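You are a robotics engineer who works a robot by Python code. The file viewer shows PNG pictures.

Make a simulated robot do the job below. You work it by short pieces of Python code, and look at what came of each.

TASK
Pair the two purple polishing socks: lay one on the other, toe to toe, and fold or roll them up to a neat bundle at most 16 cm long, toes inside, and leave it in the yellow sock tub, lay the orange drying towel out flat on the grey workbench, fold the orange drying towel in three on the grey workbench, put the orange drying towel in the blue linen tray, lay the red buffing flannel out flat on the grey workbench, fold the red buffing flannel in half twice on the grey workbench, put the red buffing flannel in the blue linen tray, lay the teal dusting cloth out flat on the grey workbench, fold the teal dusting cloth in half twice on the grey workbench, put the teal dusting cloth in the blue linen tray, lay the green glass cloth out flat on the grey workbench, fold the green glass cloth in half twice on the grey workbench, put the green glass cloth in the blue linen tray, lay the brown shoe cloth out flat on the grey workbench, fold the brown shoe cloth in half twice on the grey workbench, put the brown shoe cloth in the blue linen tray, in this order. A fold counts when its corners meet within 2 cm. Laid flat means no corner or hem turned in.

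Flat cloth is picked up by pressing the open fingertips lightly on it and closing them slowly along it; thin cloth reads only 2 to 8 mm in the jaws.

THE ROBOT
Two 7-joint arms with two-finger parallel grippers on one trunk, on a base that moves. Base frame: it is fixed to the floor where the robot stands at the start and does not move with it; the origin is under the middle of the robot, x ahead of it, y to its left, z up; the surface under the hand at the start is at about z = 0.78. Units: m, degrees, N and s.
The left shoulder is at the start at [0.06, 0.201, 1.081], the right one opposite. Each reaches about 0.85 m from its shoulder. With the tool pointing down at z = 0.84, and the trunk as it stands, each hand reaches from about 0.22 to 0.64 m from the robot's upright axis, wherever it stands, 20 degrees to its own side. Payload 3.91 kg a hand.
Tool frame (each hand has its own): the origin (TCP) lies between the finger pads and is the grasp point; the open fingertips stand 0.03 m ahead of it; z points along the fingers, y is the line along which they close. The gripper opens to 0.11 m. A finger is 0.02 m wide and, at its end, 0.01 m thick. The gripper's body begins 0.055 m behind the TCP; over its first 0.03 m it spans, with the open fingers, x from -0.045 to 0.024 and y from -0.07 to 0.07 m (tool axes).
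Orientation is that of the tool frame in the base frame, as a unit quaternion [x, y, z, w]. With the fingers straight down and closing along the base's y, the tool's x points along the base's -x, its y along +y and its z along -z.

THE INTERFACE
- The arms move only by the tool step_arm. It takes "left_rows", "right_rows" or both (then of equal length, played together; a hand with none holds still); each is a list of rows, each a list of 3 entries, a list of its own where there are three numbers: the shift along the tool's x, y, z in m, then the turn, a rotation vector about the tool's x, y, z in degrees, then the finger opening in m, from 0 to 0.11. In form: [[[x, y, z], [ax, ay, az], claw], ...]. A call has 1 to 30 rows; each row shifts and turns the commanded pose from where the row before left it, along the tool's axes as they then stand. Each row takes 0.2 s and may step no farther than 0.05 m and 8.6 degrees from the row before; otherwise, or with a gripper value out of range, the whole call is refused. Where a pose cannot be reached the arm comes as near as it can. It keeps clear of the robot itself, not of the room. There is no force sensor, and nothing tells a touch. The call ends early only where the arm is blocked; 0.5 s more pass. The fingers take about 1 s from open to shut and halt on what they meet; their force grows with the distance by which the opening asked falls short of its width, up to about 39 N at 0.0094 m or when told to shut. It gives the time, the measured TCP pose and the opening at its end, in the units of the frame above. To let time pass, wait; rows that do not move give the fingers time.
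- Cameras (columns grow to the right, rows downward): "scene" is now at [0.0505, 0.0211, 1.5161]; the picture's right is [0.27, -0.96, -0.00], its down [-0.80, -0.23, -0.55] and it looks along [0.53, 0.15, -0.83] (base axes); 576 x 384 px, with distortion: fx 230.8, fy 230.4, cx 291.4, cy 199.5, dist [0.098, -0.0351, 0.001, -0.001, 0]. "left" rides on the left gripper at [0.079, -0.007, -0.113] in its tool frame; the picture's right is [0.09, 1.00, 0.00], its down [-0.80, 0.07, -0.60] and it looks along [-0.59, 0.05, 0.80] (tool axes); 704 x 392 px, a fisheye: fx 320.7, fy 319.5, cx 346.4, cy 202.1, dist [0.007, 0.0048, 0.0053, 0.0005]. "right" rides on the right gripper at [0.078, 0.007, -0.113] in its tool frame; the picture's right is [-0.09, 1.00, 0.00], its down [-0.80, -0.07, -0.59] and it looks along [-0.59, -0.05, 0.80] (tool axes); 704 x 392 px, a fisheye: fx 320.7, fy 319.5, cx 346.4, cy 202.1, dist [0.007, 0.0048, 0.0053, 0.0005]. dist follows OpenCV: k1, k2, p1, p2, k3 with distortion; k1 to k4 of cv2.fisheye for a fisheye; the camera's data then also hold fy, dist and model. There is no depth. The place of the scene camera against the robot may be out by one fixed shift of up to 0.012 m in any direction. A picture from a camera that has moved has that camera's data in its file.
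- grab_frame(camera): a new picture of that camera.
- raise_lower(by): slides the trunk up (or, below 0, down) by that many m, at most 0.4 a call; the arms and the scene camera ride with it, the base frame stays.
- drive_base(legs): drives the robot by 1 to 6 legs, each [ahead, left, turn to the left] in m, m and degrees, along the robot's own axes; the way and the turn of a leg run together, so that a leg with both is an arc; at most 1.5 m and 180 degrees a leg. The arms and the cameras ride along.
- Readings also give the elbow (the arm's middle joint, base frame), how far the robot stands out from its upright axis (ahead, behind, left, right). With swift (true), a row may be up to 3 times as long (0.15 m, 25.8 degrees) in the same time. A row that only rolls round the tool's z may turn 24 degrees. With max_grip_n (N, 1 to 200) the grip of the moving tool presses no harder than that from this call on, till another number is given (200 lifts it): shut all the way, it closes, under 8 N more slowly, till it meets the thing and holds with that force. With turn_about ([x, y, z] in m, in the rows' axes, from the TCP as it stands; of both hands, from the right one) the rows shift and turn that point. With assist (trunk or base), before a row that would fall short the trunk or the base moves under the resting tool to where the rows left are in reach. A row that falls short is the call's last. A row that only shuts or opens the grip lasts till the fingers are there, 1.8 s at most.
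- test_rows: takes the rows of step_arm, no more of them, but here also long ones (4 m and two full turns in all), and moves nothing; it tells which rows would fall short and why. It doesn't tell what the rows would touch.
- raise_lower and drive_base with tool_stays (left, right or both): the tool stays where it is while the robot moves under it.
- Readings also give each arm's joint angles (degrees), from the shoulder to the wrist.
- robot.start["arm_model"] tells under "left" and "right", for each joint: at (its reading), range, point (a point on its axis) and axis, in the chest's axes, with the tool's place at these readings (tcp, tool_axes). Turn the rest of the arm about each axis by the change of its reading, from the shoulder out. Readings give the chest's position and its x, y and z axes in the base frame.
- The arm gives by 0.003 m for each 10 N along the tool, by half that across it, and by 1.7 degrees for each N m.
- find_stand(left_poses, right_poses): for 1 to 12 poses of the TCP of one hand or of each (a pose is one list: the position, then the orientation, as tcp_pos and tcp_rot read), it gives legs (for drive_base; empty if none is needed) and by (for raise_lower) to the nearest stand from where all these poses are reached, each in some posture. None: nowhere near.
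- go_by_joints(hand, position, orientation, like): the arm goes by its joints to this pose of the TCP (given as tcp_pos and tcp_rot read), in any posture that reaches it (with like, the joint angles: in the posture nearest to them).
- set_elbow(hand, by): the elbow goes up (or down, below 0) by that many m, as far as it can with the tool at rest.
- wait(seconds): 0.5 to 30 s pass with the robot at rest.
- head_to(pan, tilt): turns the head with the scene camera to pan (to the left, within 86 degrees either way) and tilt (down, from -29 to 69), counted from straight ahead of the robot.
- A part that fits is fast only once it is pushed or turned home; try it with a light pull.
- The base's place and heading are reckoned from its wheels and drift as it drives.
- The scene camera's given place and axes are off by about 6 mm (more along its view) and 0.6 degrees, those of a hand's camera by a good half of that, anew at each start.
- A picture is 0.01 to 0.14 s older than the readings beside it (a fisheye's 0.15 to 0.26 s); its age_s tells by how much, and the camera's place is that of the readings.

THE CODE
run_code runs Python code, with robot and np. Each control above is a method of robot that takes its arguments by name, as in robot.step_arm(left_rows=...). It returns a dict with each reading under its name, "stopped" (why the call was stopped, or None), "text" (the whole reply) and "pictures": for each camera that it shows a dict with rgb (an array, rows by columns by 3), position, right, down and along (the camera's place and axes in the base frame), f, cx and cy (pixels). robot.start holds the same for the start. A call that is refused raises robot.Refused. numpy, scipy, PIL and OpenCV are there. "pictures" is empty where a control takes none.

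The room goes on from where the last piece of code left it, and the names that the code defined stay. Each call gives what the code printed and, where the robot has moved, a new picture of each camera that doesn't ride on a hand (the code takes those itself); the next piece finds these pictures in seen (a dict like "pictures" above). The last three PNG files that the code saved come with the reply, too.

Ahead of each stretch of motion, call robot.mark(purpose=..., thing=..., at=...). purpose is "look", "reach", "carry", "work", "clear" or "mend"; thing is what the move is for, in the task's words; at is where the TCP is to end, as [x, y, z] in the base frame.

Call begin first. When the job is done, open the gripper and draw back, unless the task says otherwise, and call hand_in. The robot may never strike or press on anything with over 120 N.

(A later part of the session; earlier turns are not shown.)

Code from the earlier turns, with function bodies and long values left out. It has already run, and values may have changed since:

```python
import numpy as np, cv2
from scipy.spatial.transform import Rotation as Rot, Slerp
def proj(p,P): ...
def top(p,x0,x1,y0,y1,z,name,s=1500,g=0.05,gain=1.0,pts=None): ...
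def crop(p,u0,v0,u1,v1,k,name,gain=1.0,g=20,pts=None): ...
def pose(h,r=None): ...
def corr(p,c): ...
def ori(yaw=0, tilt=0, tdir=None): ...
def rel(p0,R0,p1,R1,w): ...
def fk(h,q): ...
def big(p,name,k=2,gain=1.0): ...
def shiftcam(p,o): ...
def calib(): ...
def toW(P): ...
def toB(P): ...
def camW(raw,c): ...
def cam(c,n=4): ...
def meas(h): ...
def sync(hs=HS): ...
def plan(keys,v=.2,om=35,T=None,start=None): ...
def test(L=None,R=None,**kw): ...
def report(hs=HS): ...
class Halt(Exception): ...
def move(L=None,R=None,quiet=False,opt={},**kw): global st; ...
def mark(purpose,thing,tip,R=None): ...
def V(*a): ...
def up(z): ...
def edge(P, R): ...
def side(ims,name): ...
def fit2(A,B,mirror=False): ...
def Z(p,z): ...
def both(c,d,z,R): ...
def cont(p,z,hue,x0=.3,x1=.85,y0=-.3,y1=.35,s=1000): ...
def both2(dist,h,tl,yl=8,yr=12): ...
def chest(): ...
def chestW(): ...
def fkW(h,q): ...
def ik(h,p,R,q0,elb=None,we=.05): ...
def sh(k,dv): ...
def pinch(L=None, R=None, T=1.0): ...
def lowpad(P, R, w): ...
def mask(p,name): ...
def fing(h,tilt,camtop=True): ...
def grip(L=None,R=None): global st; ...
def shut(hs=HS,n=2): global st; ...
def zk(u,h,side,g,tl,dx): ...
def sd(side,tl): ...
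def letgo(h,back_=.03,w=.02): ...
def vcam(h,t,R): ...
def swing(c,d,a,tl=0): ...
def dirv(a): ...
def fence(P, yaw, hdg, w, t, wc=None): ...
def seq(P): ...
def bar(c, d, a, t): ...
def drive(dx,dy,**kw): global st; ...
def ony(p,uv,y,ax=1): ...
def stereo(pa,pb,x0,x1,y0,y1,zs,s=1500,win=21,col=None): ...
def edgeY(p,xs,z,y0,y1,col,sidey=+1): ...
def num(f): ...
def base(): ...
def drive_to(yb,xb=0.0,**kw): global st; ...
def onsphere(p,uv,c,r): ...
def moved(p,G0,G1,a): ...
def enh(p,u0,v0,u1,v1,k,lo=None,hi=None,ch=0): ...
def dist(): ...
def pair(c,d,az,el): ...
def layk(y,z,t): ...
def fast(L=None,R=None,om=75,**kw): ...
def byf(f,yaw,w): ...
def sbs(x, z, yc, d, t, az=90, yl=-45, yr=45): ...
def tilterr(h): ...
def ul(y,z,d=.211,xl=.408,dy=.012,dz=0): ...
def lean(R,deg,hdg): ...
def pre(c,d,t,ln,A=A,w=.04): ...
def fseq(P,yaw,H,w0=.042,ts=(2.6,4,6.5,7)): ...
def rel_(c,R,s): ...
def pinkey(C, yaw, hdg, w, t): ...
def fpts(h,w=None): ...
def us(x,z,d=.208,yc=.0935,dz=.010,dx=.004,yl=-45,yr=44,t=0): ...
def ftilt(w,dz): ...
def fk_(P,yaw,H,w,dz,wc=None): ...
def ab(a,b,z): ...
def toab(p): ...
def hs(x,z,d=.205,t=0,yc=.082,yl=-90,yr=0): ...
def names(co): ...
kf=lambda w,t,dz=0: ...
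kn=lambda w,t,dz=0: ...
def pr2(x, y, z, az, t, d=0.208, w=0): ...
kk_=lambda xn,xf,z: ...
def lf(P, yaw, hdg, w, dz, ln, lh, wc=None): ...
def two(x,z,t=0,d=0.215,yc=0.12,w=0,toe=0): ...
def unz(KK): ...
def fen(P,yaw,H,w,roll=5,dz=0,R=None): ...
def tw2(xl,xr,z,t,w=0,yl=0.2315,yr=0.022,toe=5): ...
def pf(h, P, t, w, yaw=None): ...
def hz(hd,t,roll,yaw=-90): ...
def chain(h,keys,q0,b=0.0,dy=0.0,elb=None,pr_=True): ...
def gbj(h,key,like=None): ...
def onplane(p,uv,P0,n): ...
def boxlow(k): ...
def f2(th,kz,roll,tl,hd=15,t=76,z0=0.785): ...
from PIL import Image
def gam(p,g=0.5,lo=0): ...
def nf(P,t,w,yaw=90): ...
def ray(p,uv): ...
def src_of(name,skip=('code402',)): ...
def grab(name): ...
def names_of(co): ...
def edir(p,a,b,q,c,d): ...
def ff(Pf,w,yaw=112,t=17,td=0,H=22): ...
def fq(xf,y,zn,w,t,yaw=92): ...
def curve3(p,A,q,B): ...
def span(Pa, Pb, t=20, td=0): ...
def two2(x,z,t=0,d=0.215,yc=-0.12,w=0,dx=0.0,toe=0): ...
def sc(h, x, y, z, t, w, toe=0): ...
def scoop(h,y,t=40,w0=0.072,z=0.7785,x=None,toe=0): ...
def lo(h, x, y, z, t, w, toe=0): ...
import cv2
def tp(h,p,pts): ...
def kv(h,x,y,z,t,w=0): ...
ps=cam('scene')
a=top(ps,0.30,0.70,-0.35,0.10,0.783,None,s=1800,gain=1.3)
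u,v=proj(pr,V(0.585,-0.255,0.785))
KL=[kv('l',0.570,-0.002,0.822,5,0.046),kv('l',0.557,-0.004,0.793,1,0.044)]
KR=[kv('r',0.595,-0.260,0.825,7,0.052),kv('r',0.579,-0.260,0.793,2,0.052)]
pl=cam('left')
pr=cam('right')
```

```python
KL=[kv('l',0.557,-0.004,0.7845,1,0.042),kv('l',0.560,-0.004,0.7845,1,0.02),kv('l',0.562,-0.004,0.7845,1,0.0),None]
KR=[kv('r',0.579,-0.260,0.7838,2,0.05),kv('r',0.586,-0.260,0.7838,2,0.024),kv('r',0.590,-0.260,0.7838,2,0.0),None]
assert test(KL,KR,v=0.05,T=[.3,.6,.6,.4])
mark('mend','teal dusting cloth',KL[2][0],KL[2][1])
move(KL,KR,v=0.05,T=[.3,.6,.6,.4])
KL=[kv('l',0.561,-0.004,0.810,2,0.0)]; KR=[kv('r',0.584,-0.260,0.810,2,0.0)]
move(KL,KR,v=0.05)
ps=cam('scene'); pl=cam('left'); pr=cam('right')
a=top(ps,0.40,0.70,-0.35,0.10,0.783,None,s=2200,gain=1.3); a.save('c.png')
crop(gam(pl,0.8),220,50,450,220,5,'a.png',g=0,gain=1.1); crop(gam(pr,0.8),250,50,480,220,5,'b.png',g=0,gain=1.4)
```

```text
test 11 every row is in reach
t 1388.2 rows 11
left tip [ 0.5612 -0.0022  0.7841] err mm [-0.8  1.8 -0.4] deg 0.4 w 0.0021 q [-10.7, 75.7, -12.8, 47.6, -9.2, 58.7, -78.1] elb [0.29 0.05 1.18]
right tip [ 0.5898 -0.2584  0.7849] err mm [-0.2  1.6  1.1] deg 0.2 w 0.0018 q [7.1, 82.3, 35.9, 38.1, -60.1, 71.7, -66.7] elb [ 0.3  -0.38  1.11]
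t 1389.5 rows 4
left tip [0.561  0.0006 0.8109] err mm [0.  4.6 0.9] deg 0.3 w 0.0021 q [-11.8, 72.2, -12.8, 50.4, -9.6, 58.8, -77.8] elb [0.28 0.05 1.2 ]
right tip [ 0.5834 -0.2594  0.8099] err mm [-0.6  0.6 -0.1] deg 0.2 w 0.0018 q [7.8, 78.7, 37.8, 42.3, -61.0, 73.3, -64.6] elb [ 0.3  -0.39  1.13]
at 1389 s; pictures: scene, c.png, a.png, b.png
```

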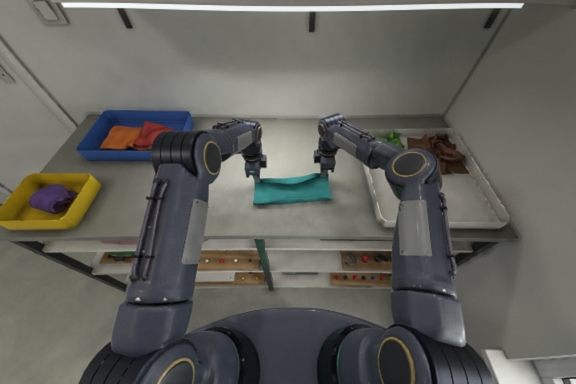

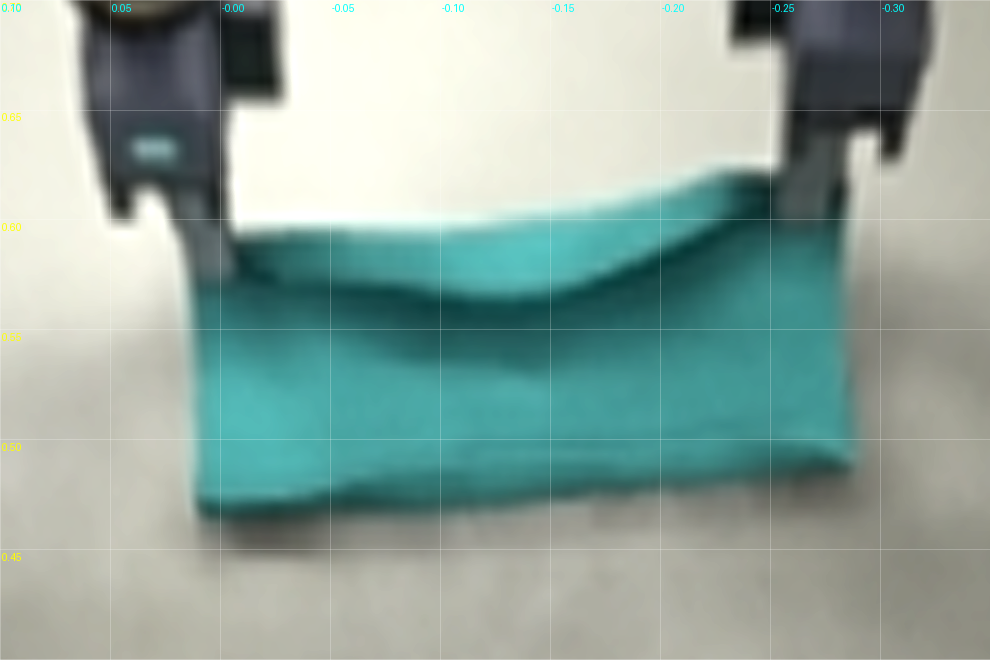

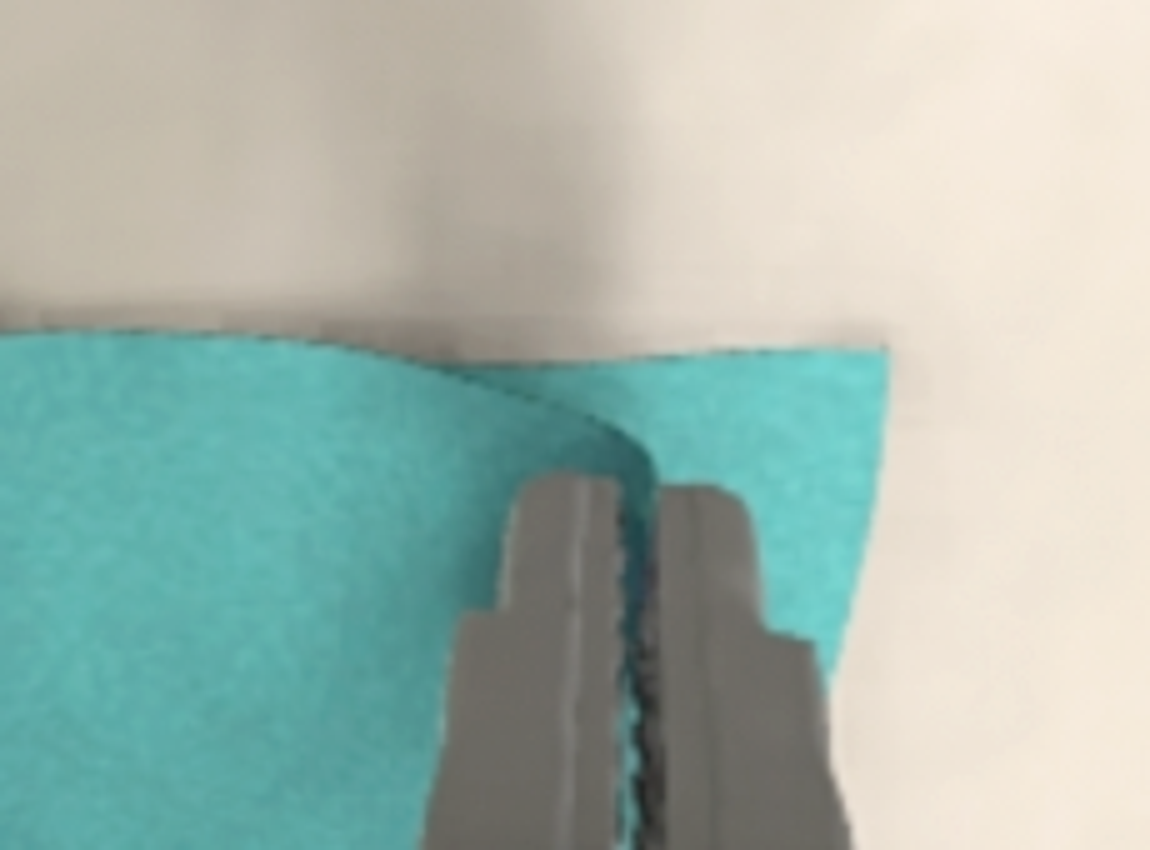

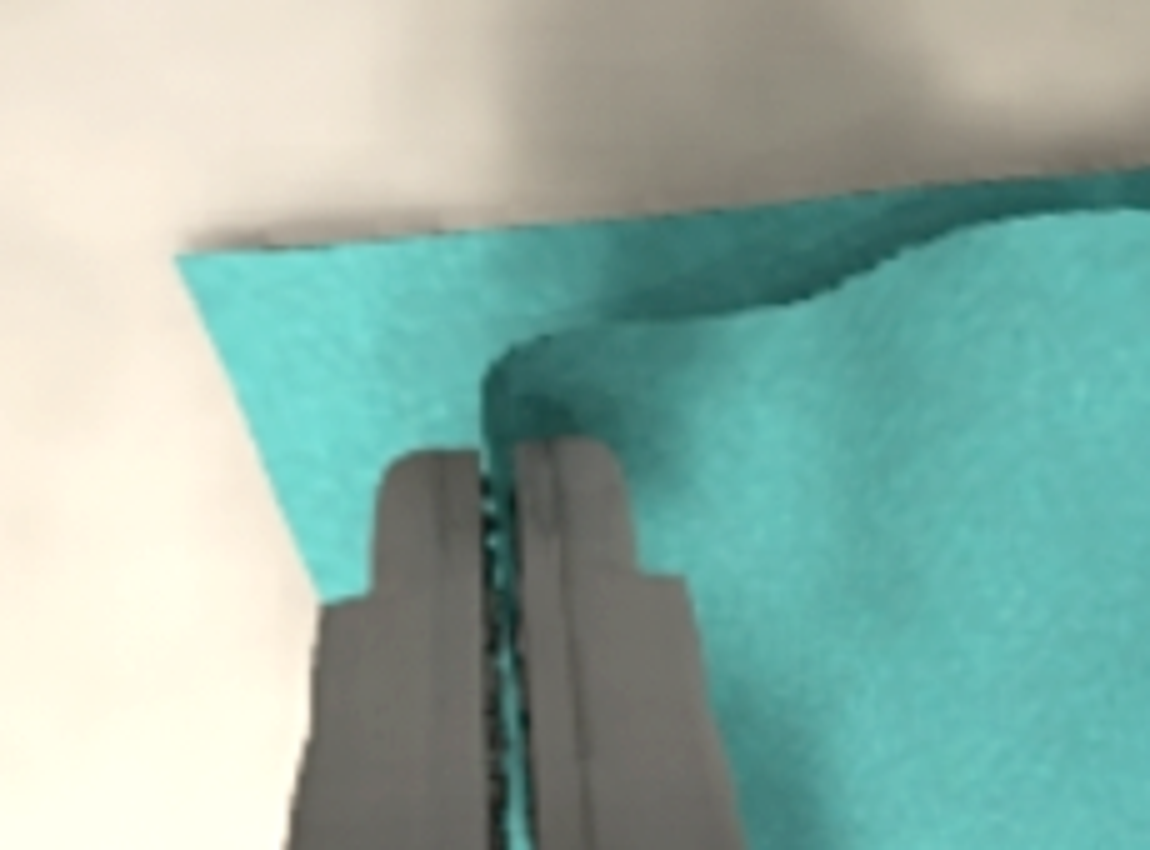

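```python
ps=cam('scene',12)
u0,v0=proj(ps,V(0.64,0.03,0.785)); u1,v1=proj(ps,V(0.45,-0.30,0.785))
g=ps['rgb'][int(v0)-6:int(v1)+4,int(u0)-6:int(u1)+4].astype(float)
G=np.clip((g-20)/(190-20),0,1)*255
G=cv2.resize(G,None,fx=13,fy=13,interpolation=cv2.INTER_LANCZOS4)
Image.fromarray(np.clip(G,0,255).astype(np.uint8)).save('a.png')
for (x,z) in ((0.56,0.81),(0.54,0.84),(0.51,0.87)):
  for t in (-10,-20,-30):
    print(x,z,t,end=' ')
    A=[kv('l',x,-0.004,z,t)];B=[kv('r',x+0.02,-0.26,z,t)]
    import io,contextlib
    for L_,R_ in ((A,None),(None,B)):
        with contextlib.redirect_stdout(io.StringIO()): r=test(L_,R_)
        print(r,end=' ')
    print()
```

```text
0.56 0.81 -10 True True 
0.56 0.81 -20 False False 
0.56 0.81 -30 False False 
0.54 0.84 -10 True True 
0.54 0.84 -20 True False 
0.54 0.84 -30 False False 
0.51 0.87 -10 True True 
0.51 0.87 -20 True True 
0.51 0.87 -30 False False
at 1389 s; pictures: scene, a.png
```

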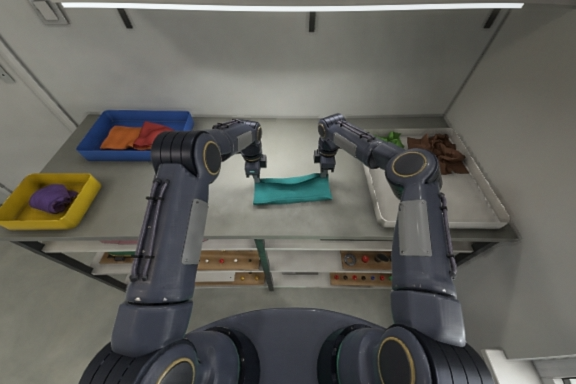

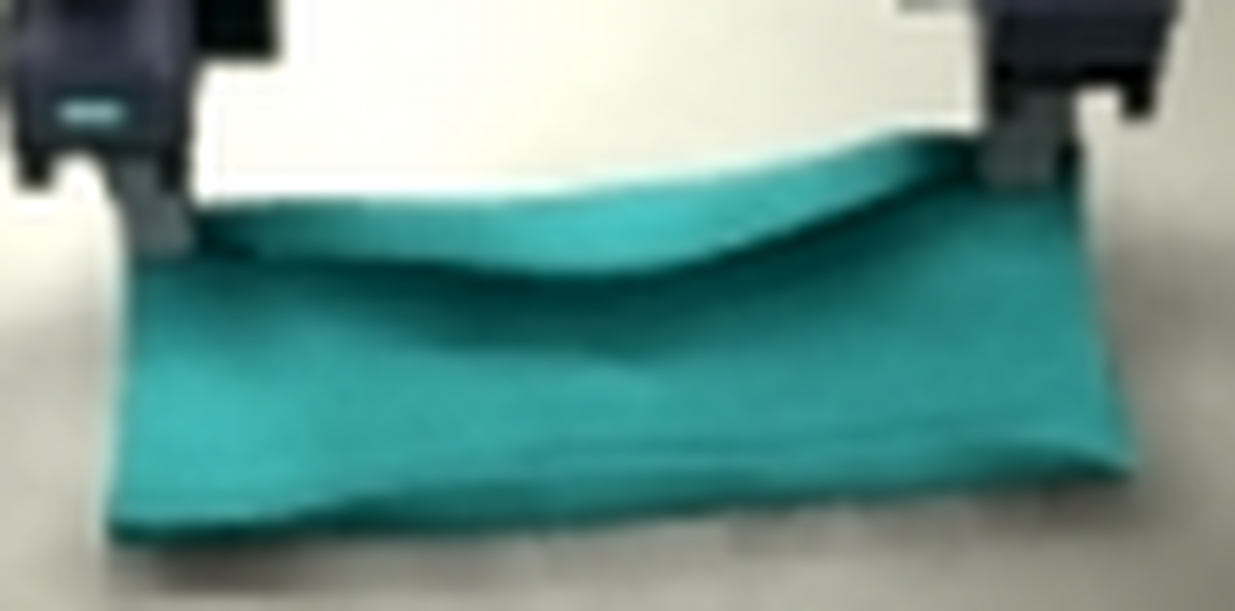

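```python
def kt(h,x,y,z,t,toe,w=0): return (V(x,y,z),ori(-90 if h=='l' else 90,t,0)*Rot.from_rotvec([0,-np.radians(toe),0]),w)
print(kt('l',0,0,0,0,14)[1].apply([0,0,1]),kt('r',0,0,0,0,14)[1].apply([0,0,1]))
KL=[kt('l',0.556,-0.001,0.814,-12,14)];KR=[kt('r',0.578,-0.263,0.814,-10,14)]
print(test(KL,KR,v=0.05,om=15))
```

```text
[ 0.     -0.2419 -0.9703] [ 0.      0.2419 -0.9703]
test 8 every row is in reach
True
at 1389 s; pictures: scene
```

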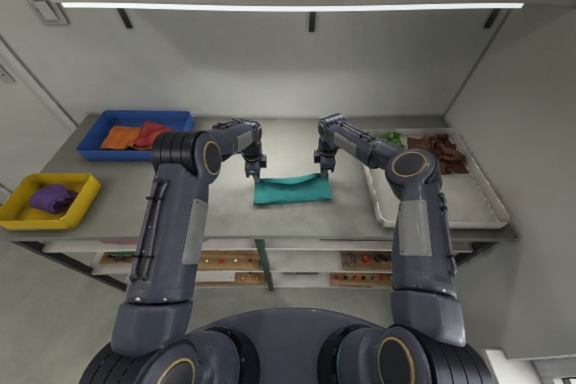

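```python
mark('mend','teal dusting cloth',KL[-1][0],KL[-1][1])
move(KL,KR,v=0.05,om=15)
def look3(x0=0.40,x1=0.70,y0=-0.35,y1=0.10,z=0.783):
    global ps,pl,pr
    ps=cam('scene',8); pl=cam('left'); pr=cam('right')
    top(ps,x0,x1,y0,y1,z,'a.png',s=2200,gain=1.3)
    big(gam(pl,0.8),'b.png',2); big(gam(pr,0.8),'c.png',2,gain=1.3)
look3()
```

```text
t 1391.6 rows 8
left tip [0.5563 0.001  0.8156] err mm [0.3 2.  1.6] deg 0.5 w 0.0021 q [-1.7, 81.4, -4.3, 26.4, -1.2, 83.5, -85.8] elb [0.3  0.09 1.13]
right tip [ 0.5778 -0.2598  0.8144] err mm [-0.2  3.2  0.4] deg 0.1 w 0.0018 q [5.4, 88.7, 44.7, 13.4, -50.3, 91.6, -82.3] elb [ 0.31 -0.36  1.08]
at 1392 s; pictures: scene, a.png, b.png, c.png
```

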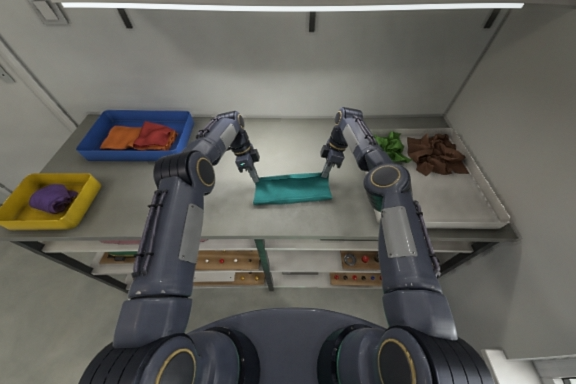

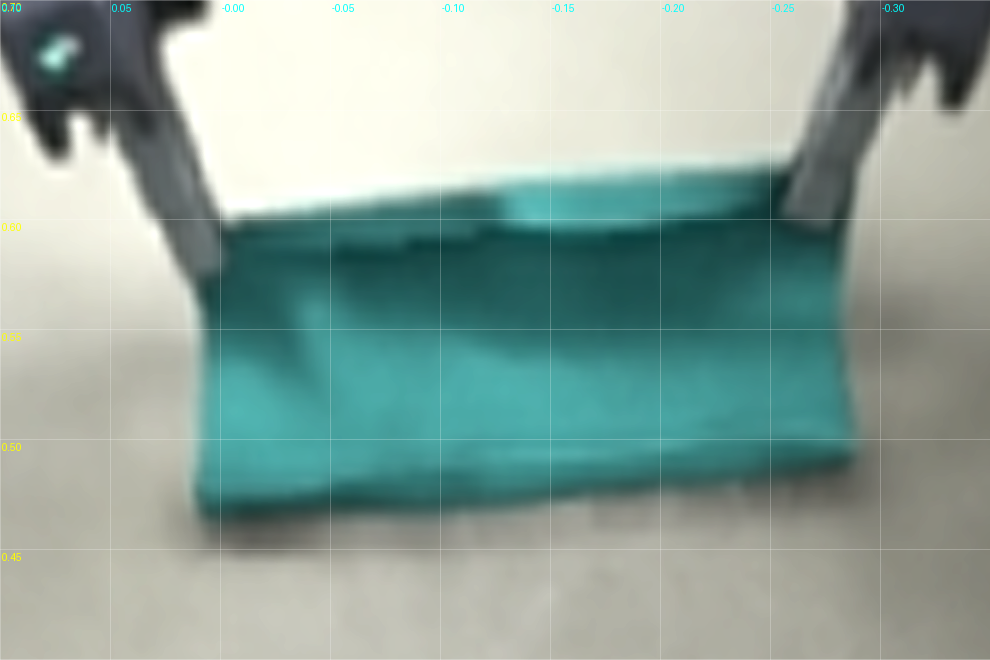

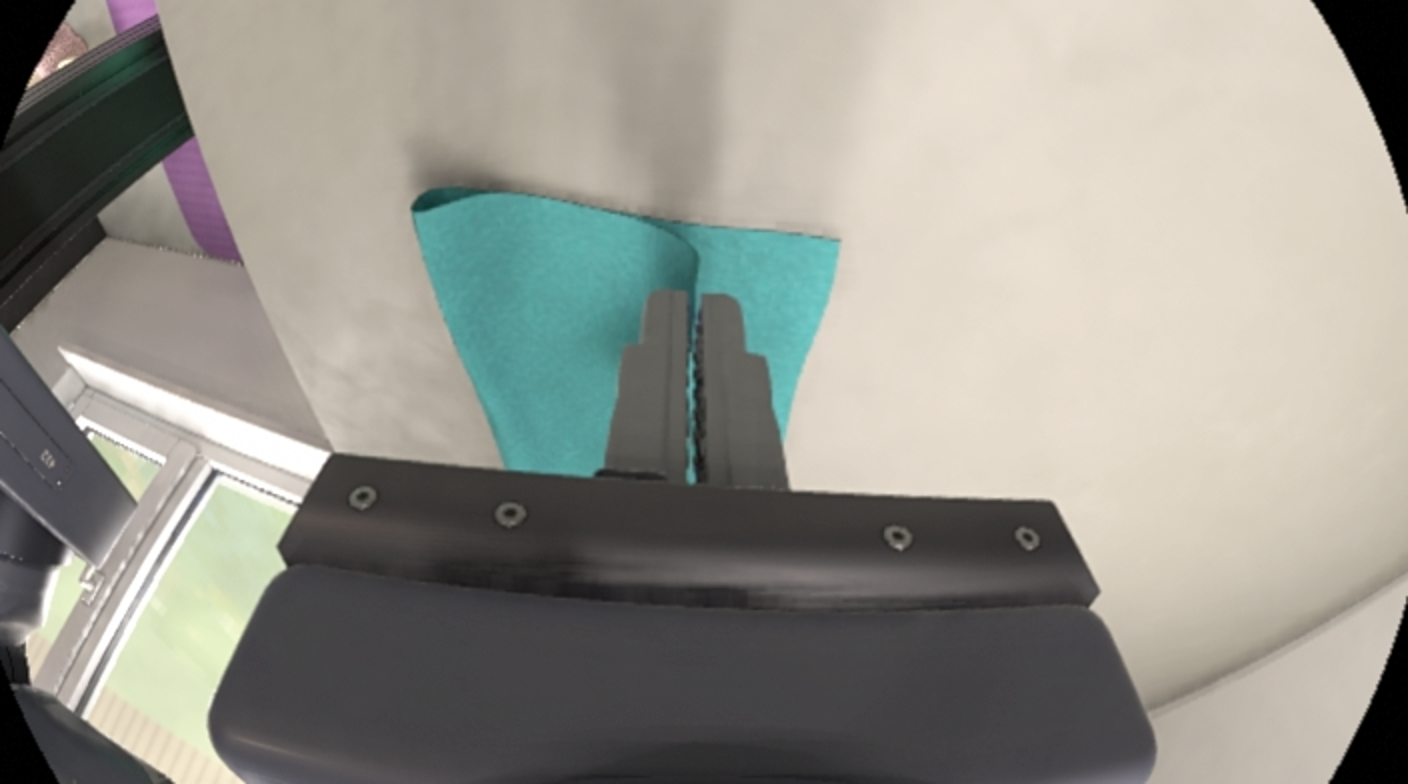

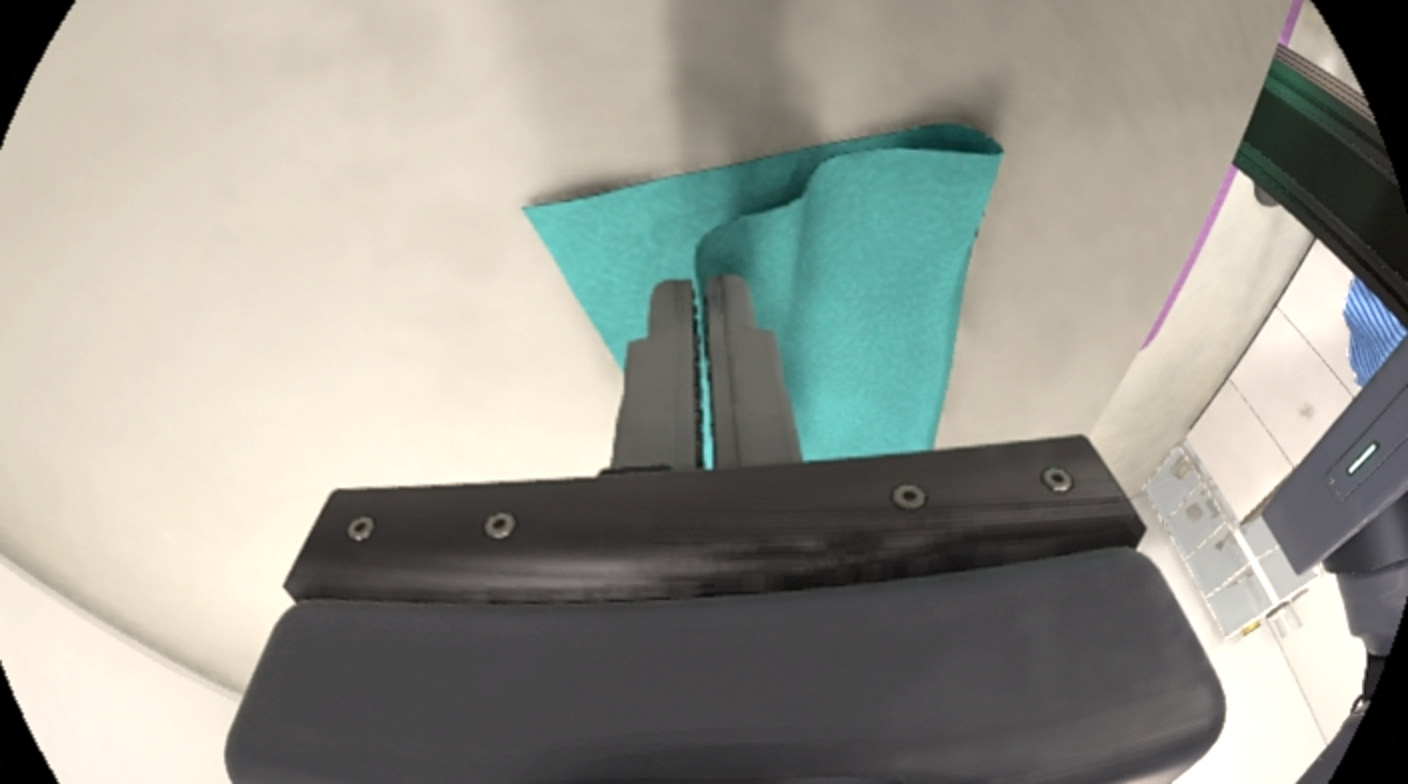

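```python
KL=[kt('l',0.567,-0.002,0.811,-8,12),kt('l',0.582,-0.002,0.810,-4,11,0.02),kt('l',0.612,-0.002,0.806,6,8,0.04),kt('l',0.625,0.0,0.815,11,4,0.04),kt('l',0.615,0.0,0.86,14,0,0.05)]
KR=[kt('r',0.590,-0.262,0.811,-4,12),kt('r',0.605,-0.262,0.810,1,11,0.02),kt('r',0.634,-0.262,0.806,11,8,0.04),kt('r',0.646,-0.262,0.815,16,4,0.04),kt('r',0.63,-0.262,0.86,17,0,0.05)]
kw=dict(v=0.07,om=22,T=[.6,.5,.6,.3,.4])
assert test(KL,KR,**kw)
mark('mend','teal dusting cloth',KL[-1][0],KL[-1][1])
move(KL,KR,**kw)
def look2(x0=0.42,x1=0.66,z=0.783,yl=(-0.12,0.08),yr=(-0.34,-0.14),Y=(-0.35,0.10)):
    global ps,pl,pr
    ps=cam('scene',8); pl=cam('left'); pr=cam('right')
    top(ps,x0-0.02,x1+0.04,Y[0],Y[1],z,'a.png',s=2200,gain=1.3)
    side([top(gam(pl,0.8),x0,x1,yl[0],yl[1],z,None,s=3400,g=0.02),top(gam(pr,0.8),x0,x1,yr[0],yr[1],z,None,s=3400,g=0.02,gain=1.3)],'b.png')
look2()
```

```text
test 15 every row is in reach
t 1395.6 rows 15
left tip [0.6152 0.0023 0.8588] err mm [ 0.2  2.3 -1.2] deg 0.2 w 0.0504 q [-13.0, 68.8, -13.7, 49.0, -11.1, 51.5, -77.6] elb [0.28 0.06 1.22]
right tip [ 0.6289 -0.2613  0.8603] err mm [-1.1  0.7  0.3] deg 0.2 w 0.0495 q [7.6, 71.6, 35.5, 49.7, -65.2, 60.7, -59.0] elb [ 0.29 -0.4   1.17]
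at 1396 s; pictures: scene, a.png, b.png
```

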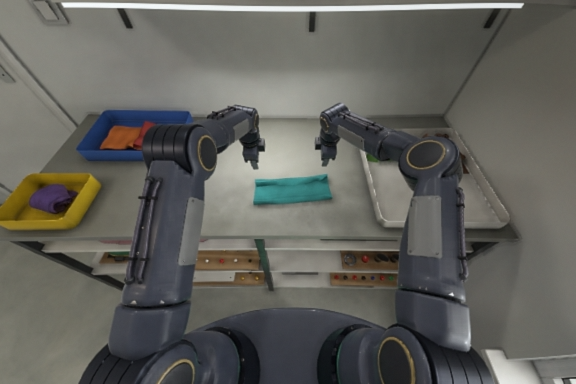

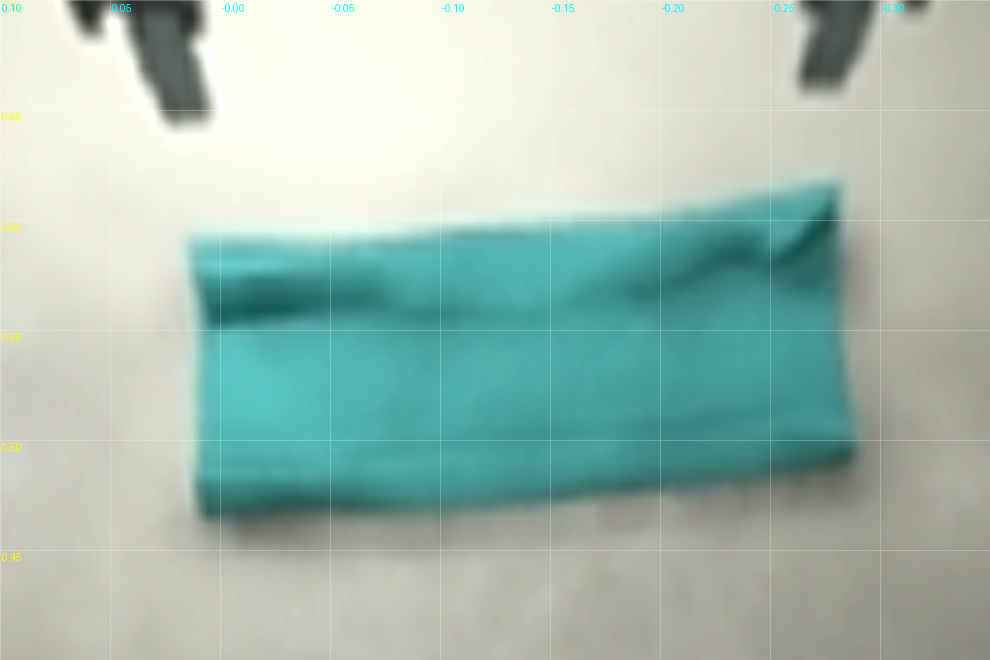

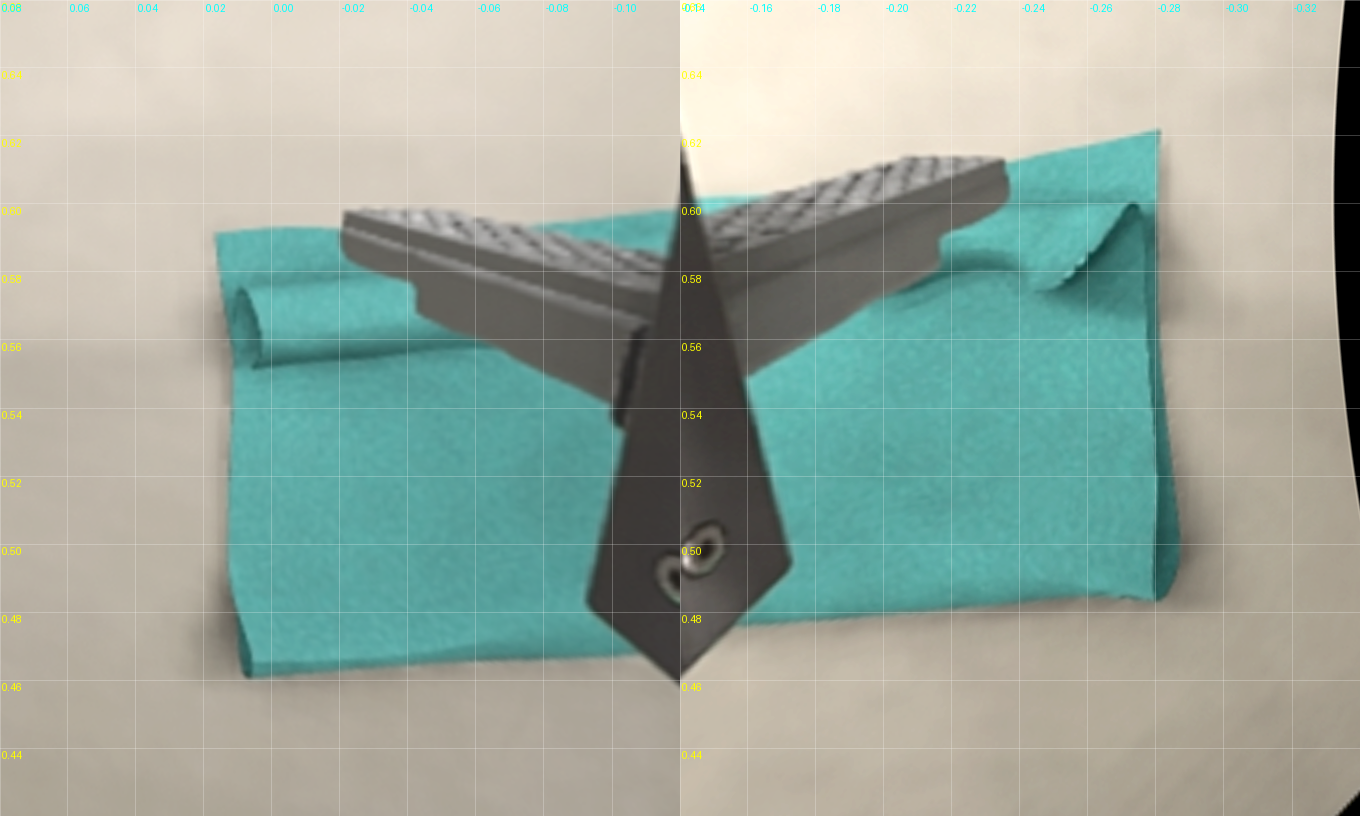

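```python
Rl=ori(3,0); Rr=ori(10,0)
KL=[(V(0.56,-0.025,0.84),ori(-40,6,0),0.07),(V(0.527,-0.050,0.80),Rl,0.076),(V(0.527,-0.050,0.79),Rl,0.076)]
KR=[(V(0.57,-0.243,0.84),ori(48,6,0),0.07),(V(0.535,-0.219,0.80),Rr,0.076),(V(0.535,-0.219,0.79),Rr,0.076)]
EL=[(V(0.597,-0.048,0.784),ori(3,2,0),0.076)];ER=[(V(0.612,-0.212,0.784),ori(10,5,0),0.076)]
if test(KL+EL,KR+ER,v=0.1,om=40):
    mark('mend','teal dusting cloth',KL[-1][0],KL[-1][1])
    move(KL,KR,v=0.1,om=40); look3()
```

```text
test 23 every row is in reach
t 1400.0 rows 18
left tip [ 0.5272 -0.048   0.7906] err mm [0.2 2.  0.6] deg 0.4 w 0.0764 q [-24.0, 75.5, -30.2, 56.9, 11.9, 55.3, 10.0] elb [ 0.27 -0.02  1.2 ]
right tip [ 0.5327 -0.2174  0.792 ] err mm [-2.3  1.6  2. ] deg 0.2 w 0.0767 q [3.2, 73.7, 25.6, 56.5, -50.7, 64.7, 23.2] elb [ 0.29 -0.37  1.16]
at 1400 s; pictures: scene, a.png, b.png, c.png
```

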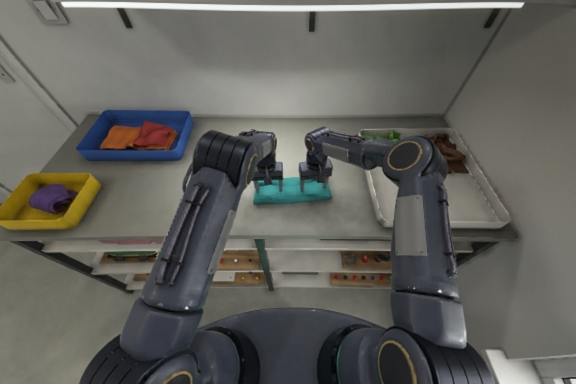

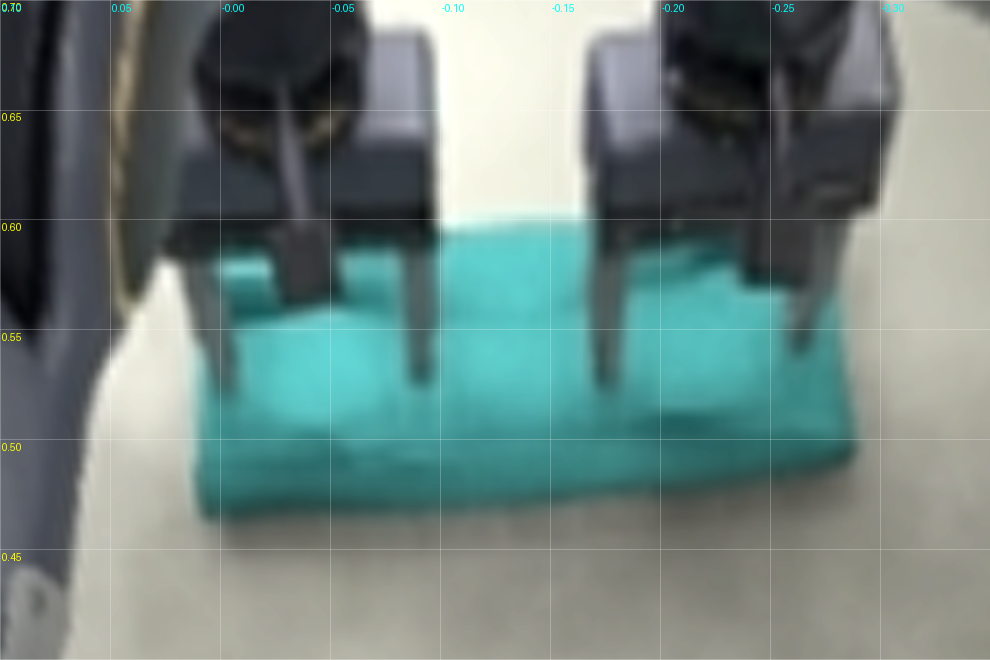

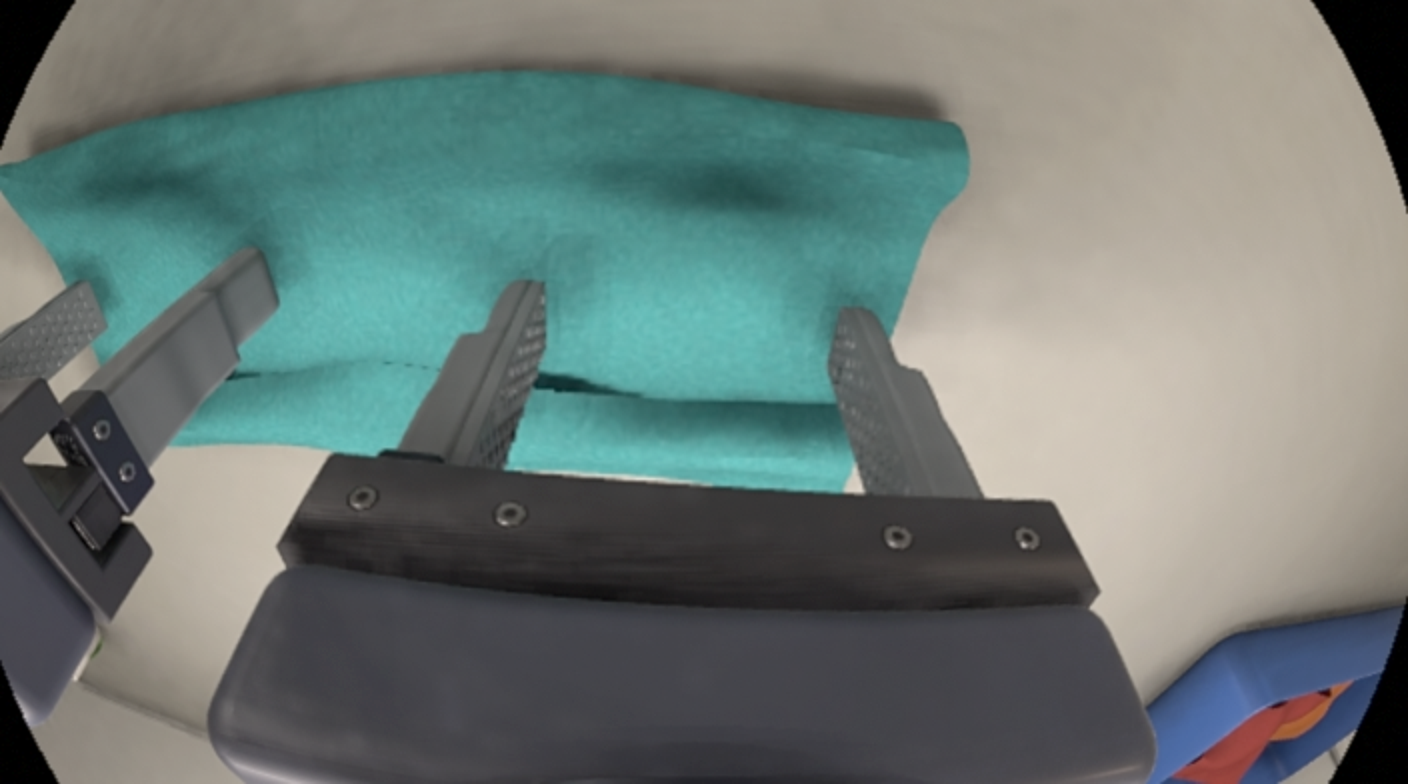

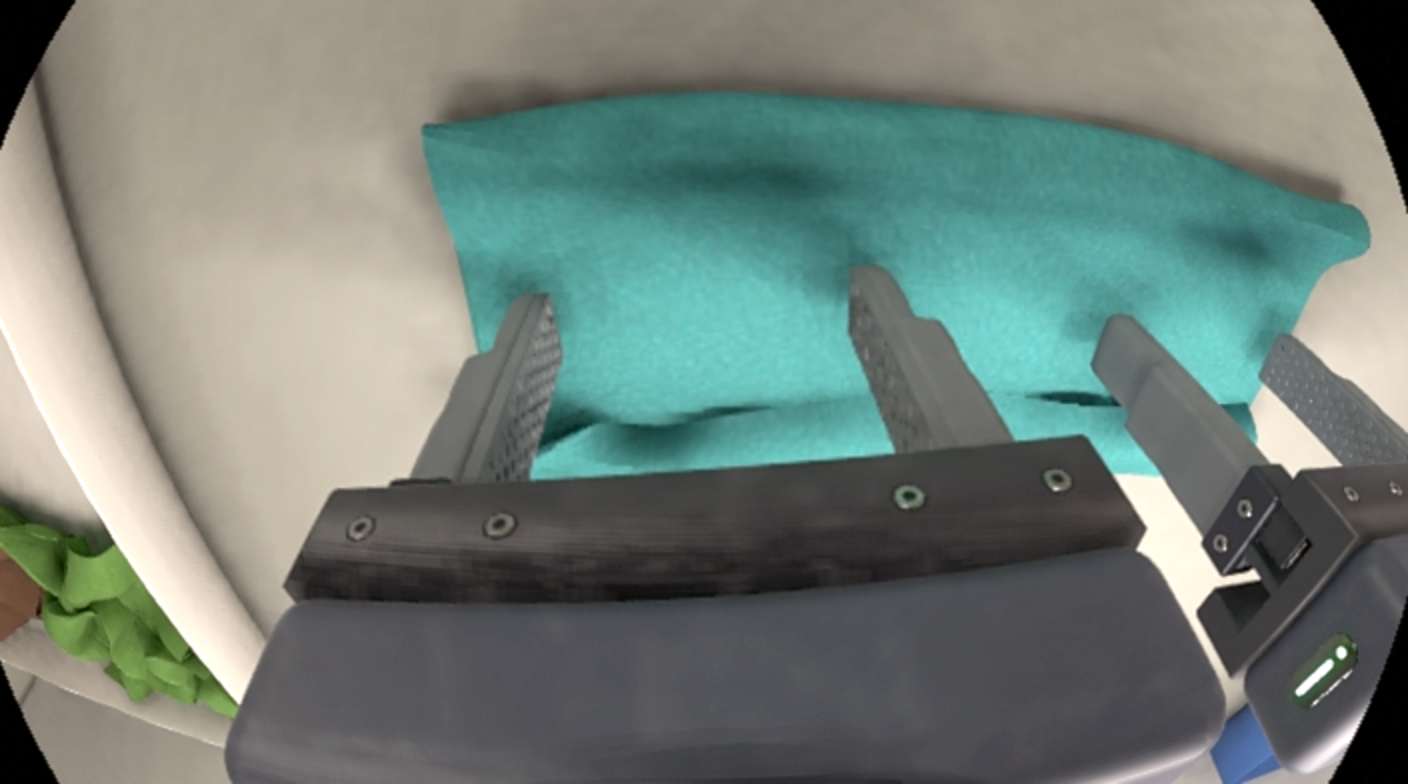

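```python
KL=[(V(0.532,-0.050,0.7838),Rl,0.076),(V(0.565,-0.050,0.7838),Rl,0.076),(V(0.595,-0.050,0.7842),ori(3,2,0),0.076)]
KR=[(V(0.540,-0.219,0.7830),Rr,0.076),(V(0.575,-0.217,0.7832),Rr,0.076),(V(0.608,-0.215,0.7840),ori(10,4,0),0.076)]
mark('mend','teal dusting cloth',KL[-1][0],KL[-1][1])
move(KL,KR,v=0.04); look3()
```

```text
t 1402.5 rows 11
left tip [ 0.5948 -0.0487  0.785 ] err mm [-0.2  1.3  0.8] deg 0.2 w 0.0764 q [-16.2, 87.2, -30.2, 28.0, 11.0, 68.3, 11.9] elb [ 0.29 -0.01  1.13]
right tip [ 0.6074 -0.2135  0.7839] err mm [-0.6  1.5 -0.1] deg 0.3 w 0.0767 q [-1.4, 85.7, 25.6, 29.0, -49.2, 70.3, 11.6] elb [ 0.31 -0.32  1.1 ]
at 1403 s; pictures: scene, a.png, b.png, c.png
```

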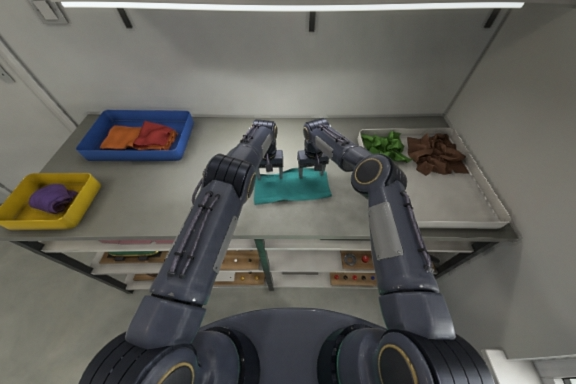

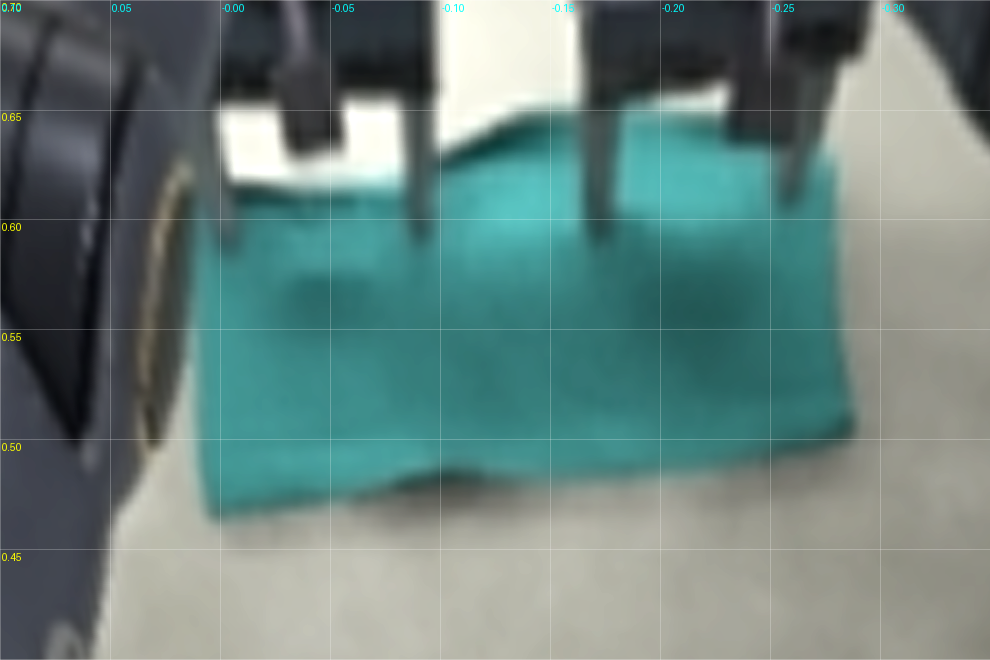

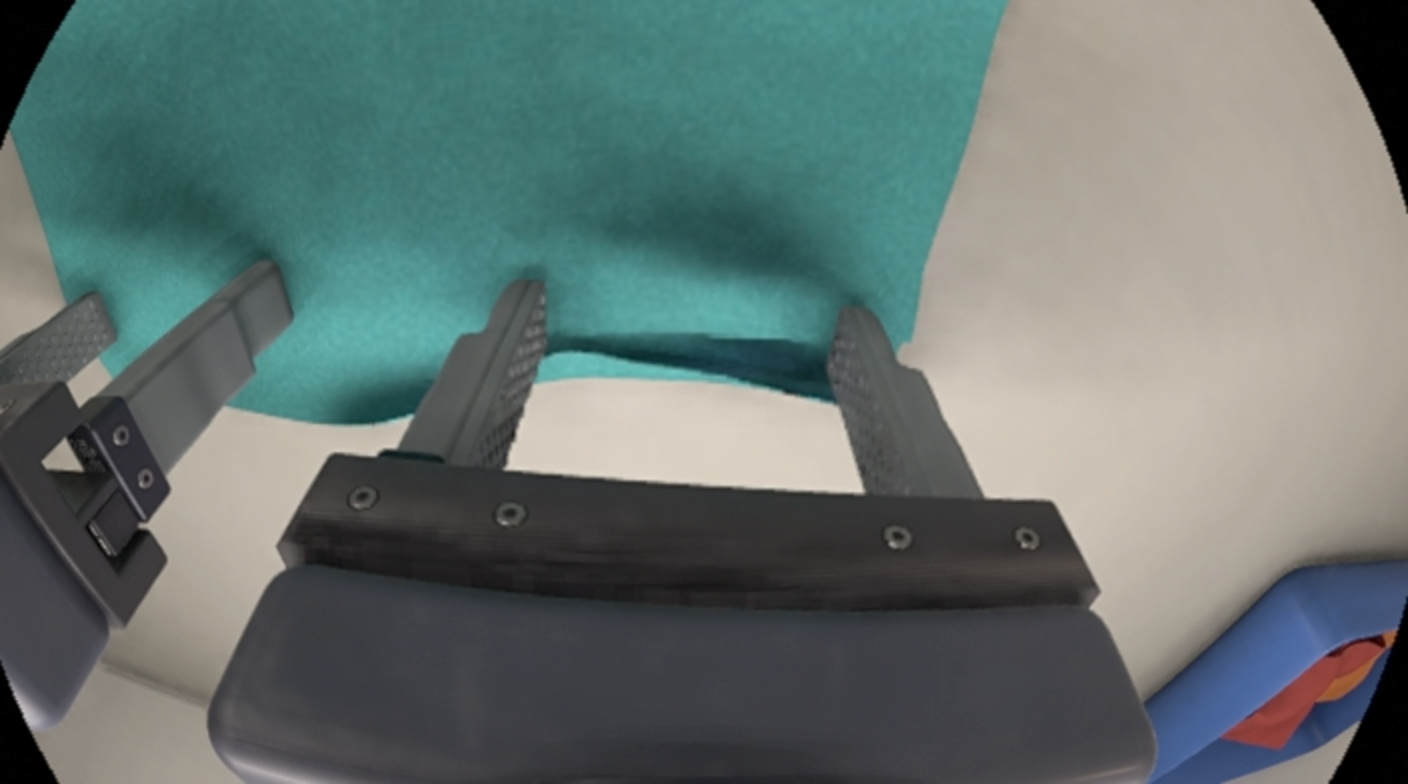

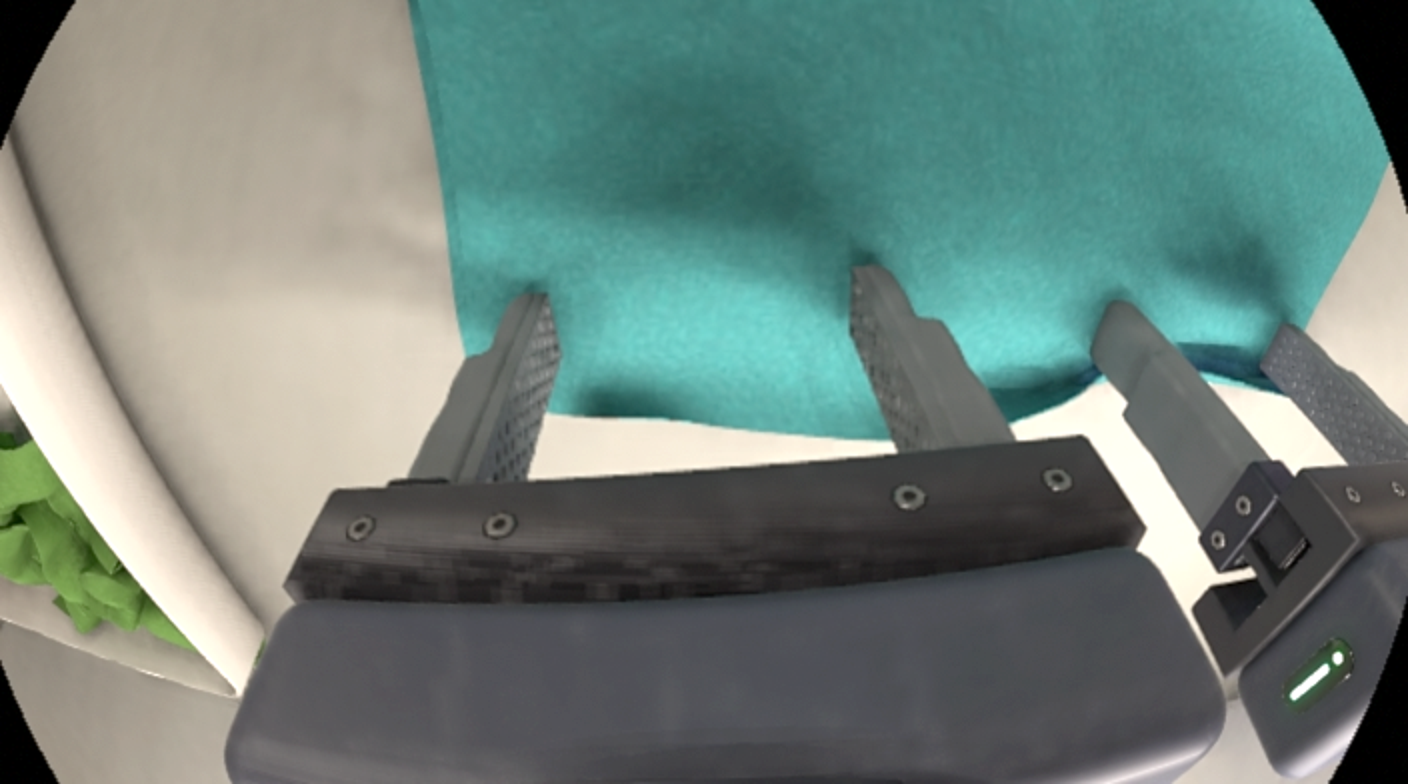

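```python
KL=[(V(0.617,-0.050,0.7855),ori(3,7,0),0.076),(V(0.622,-0.045,0.80),ori(3,10,0),0.076),(V(0.61,-0.03,0.85),ori(-20,12,0),0.07)]
KR=[None,(V(0.612,-0.22,0.80),ori(10,7,0),0.076),(V(0.62,-0.235,0.85),ori(25,14,0),0.07)]
assert test(KL,KR,v=0.05)
mark('mend','teal dusting cloth',KL[-1][0],KL[-1][1])
move(KL,KR,v=[0.04,0.06,0.1]); look2(0.44,0.68,yl=(-0.16,0.04),yr=(-0.31,-0.11))
```

```text
test 11 every row is in reach
t 1405.5 rows 9
left tip [ 0.6096 -0.0268  0.8499] err mm [-0.4  3.2 -0.1] deg 0.2 w 0.0702 q [-20.4, 74.0, -29.4, 45.7, 7.7, 54.5, -13.0] elb [0.27 0.01 1.2 ]
right tip [ 0.618  -0.2341  0.8514] err mm [-2.   0.9  1.4] deg 0.3 w 0.0695 q [2.3, 72.1, 27.8, 48.0, -56.7, 60.7, 5.6] elb [ 0.29 -0.37  1.17]
at 1406 s; pictures: scene, a.png, b.png
```

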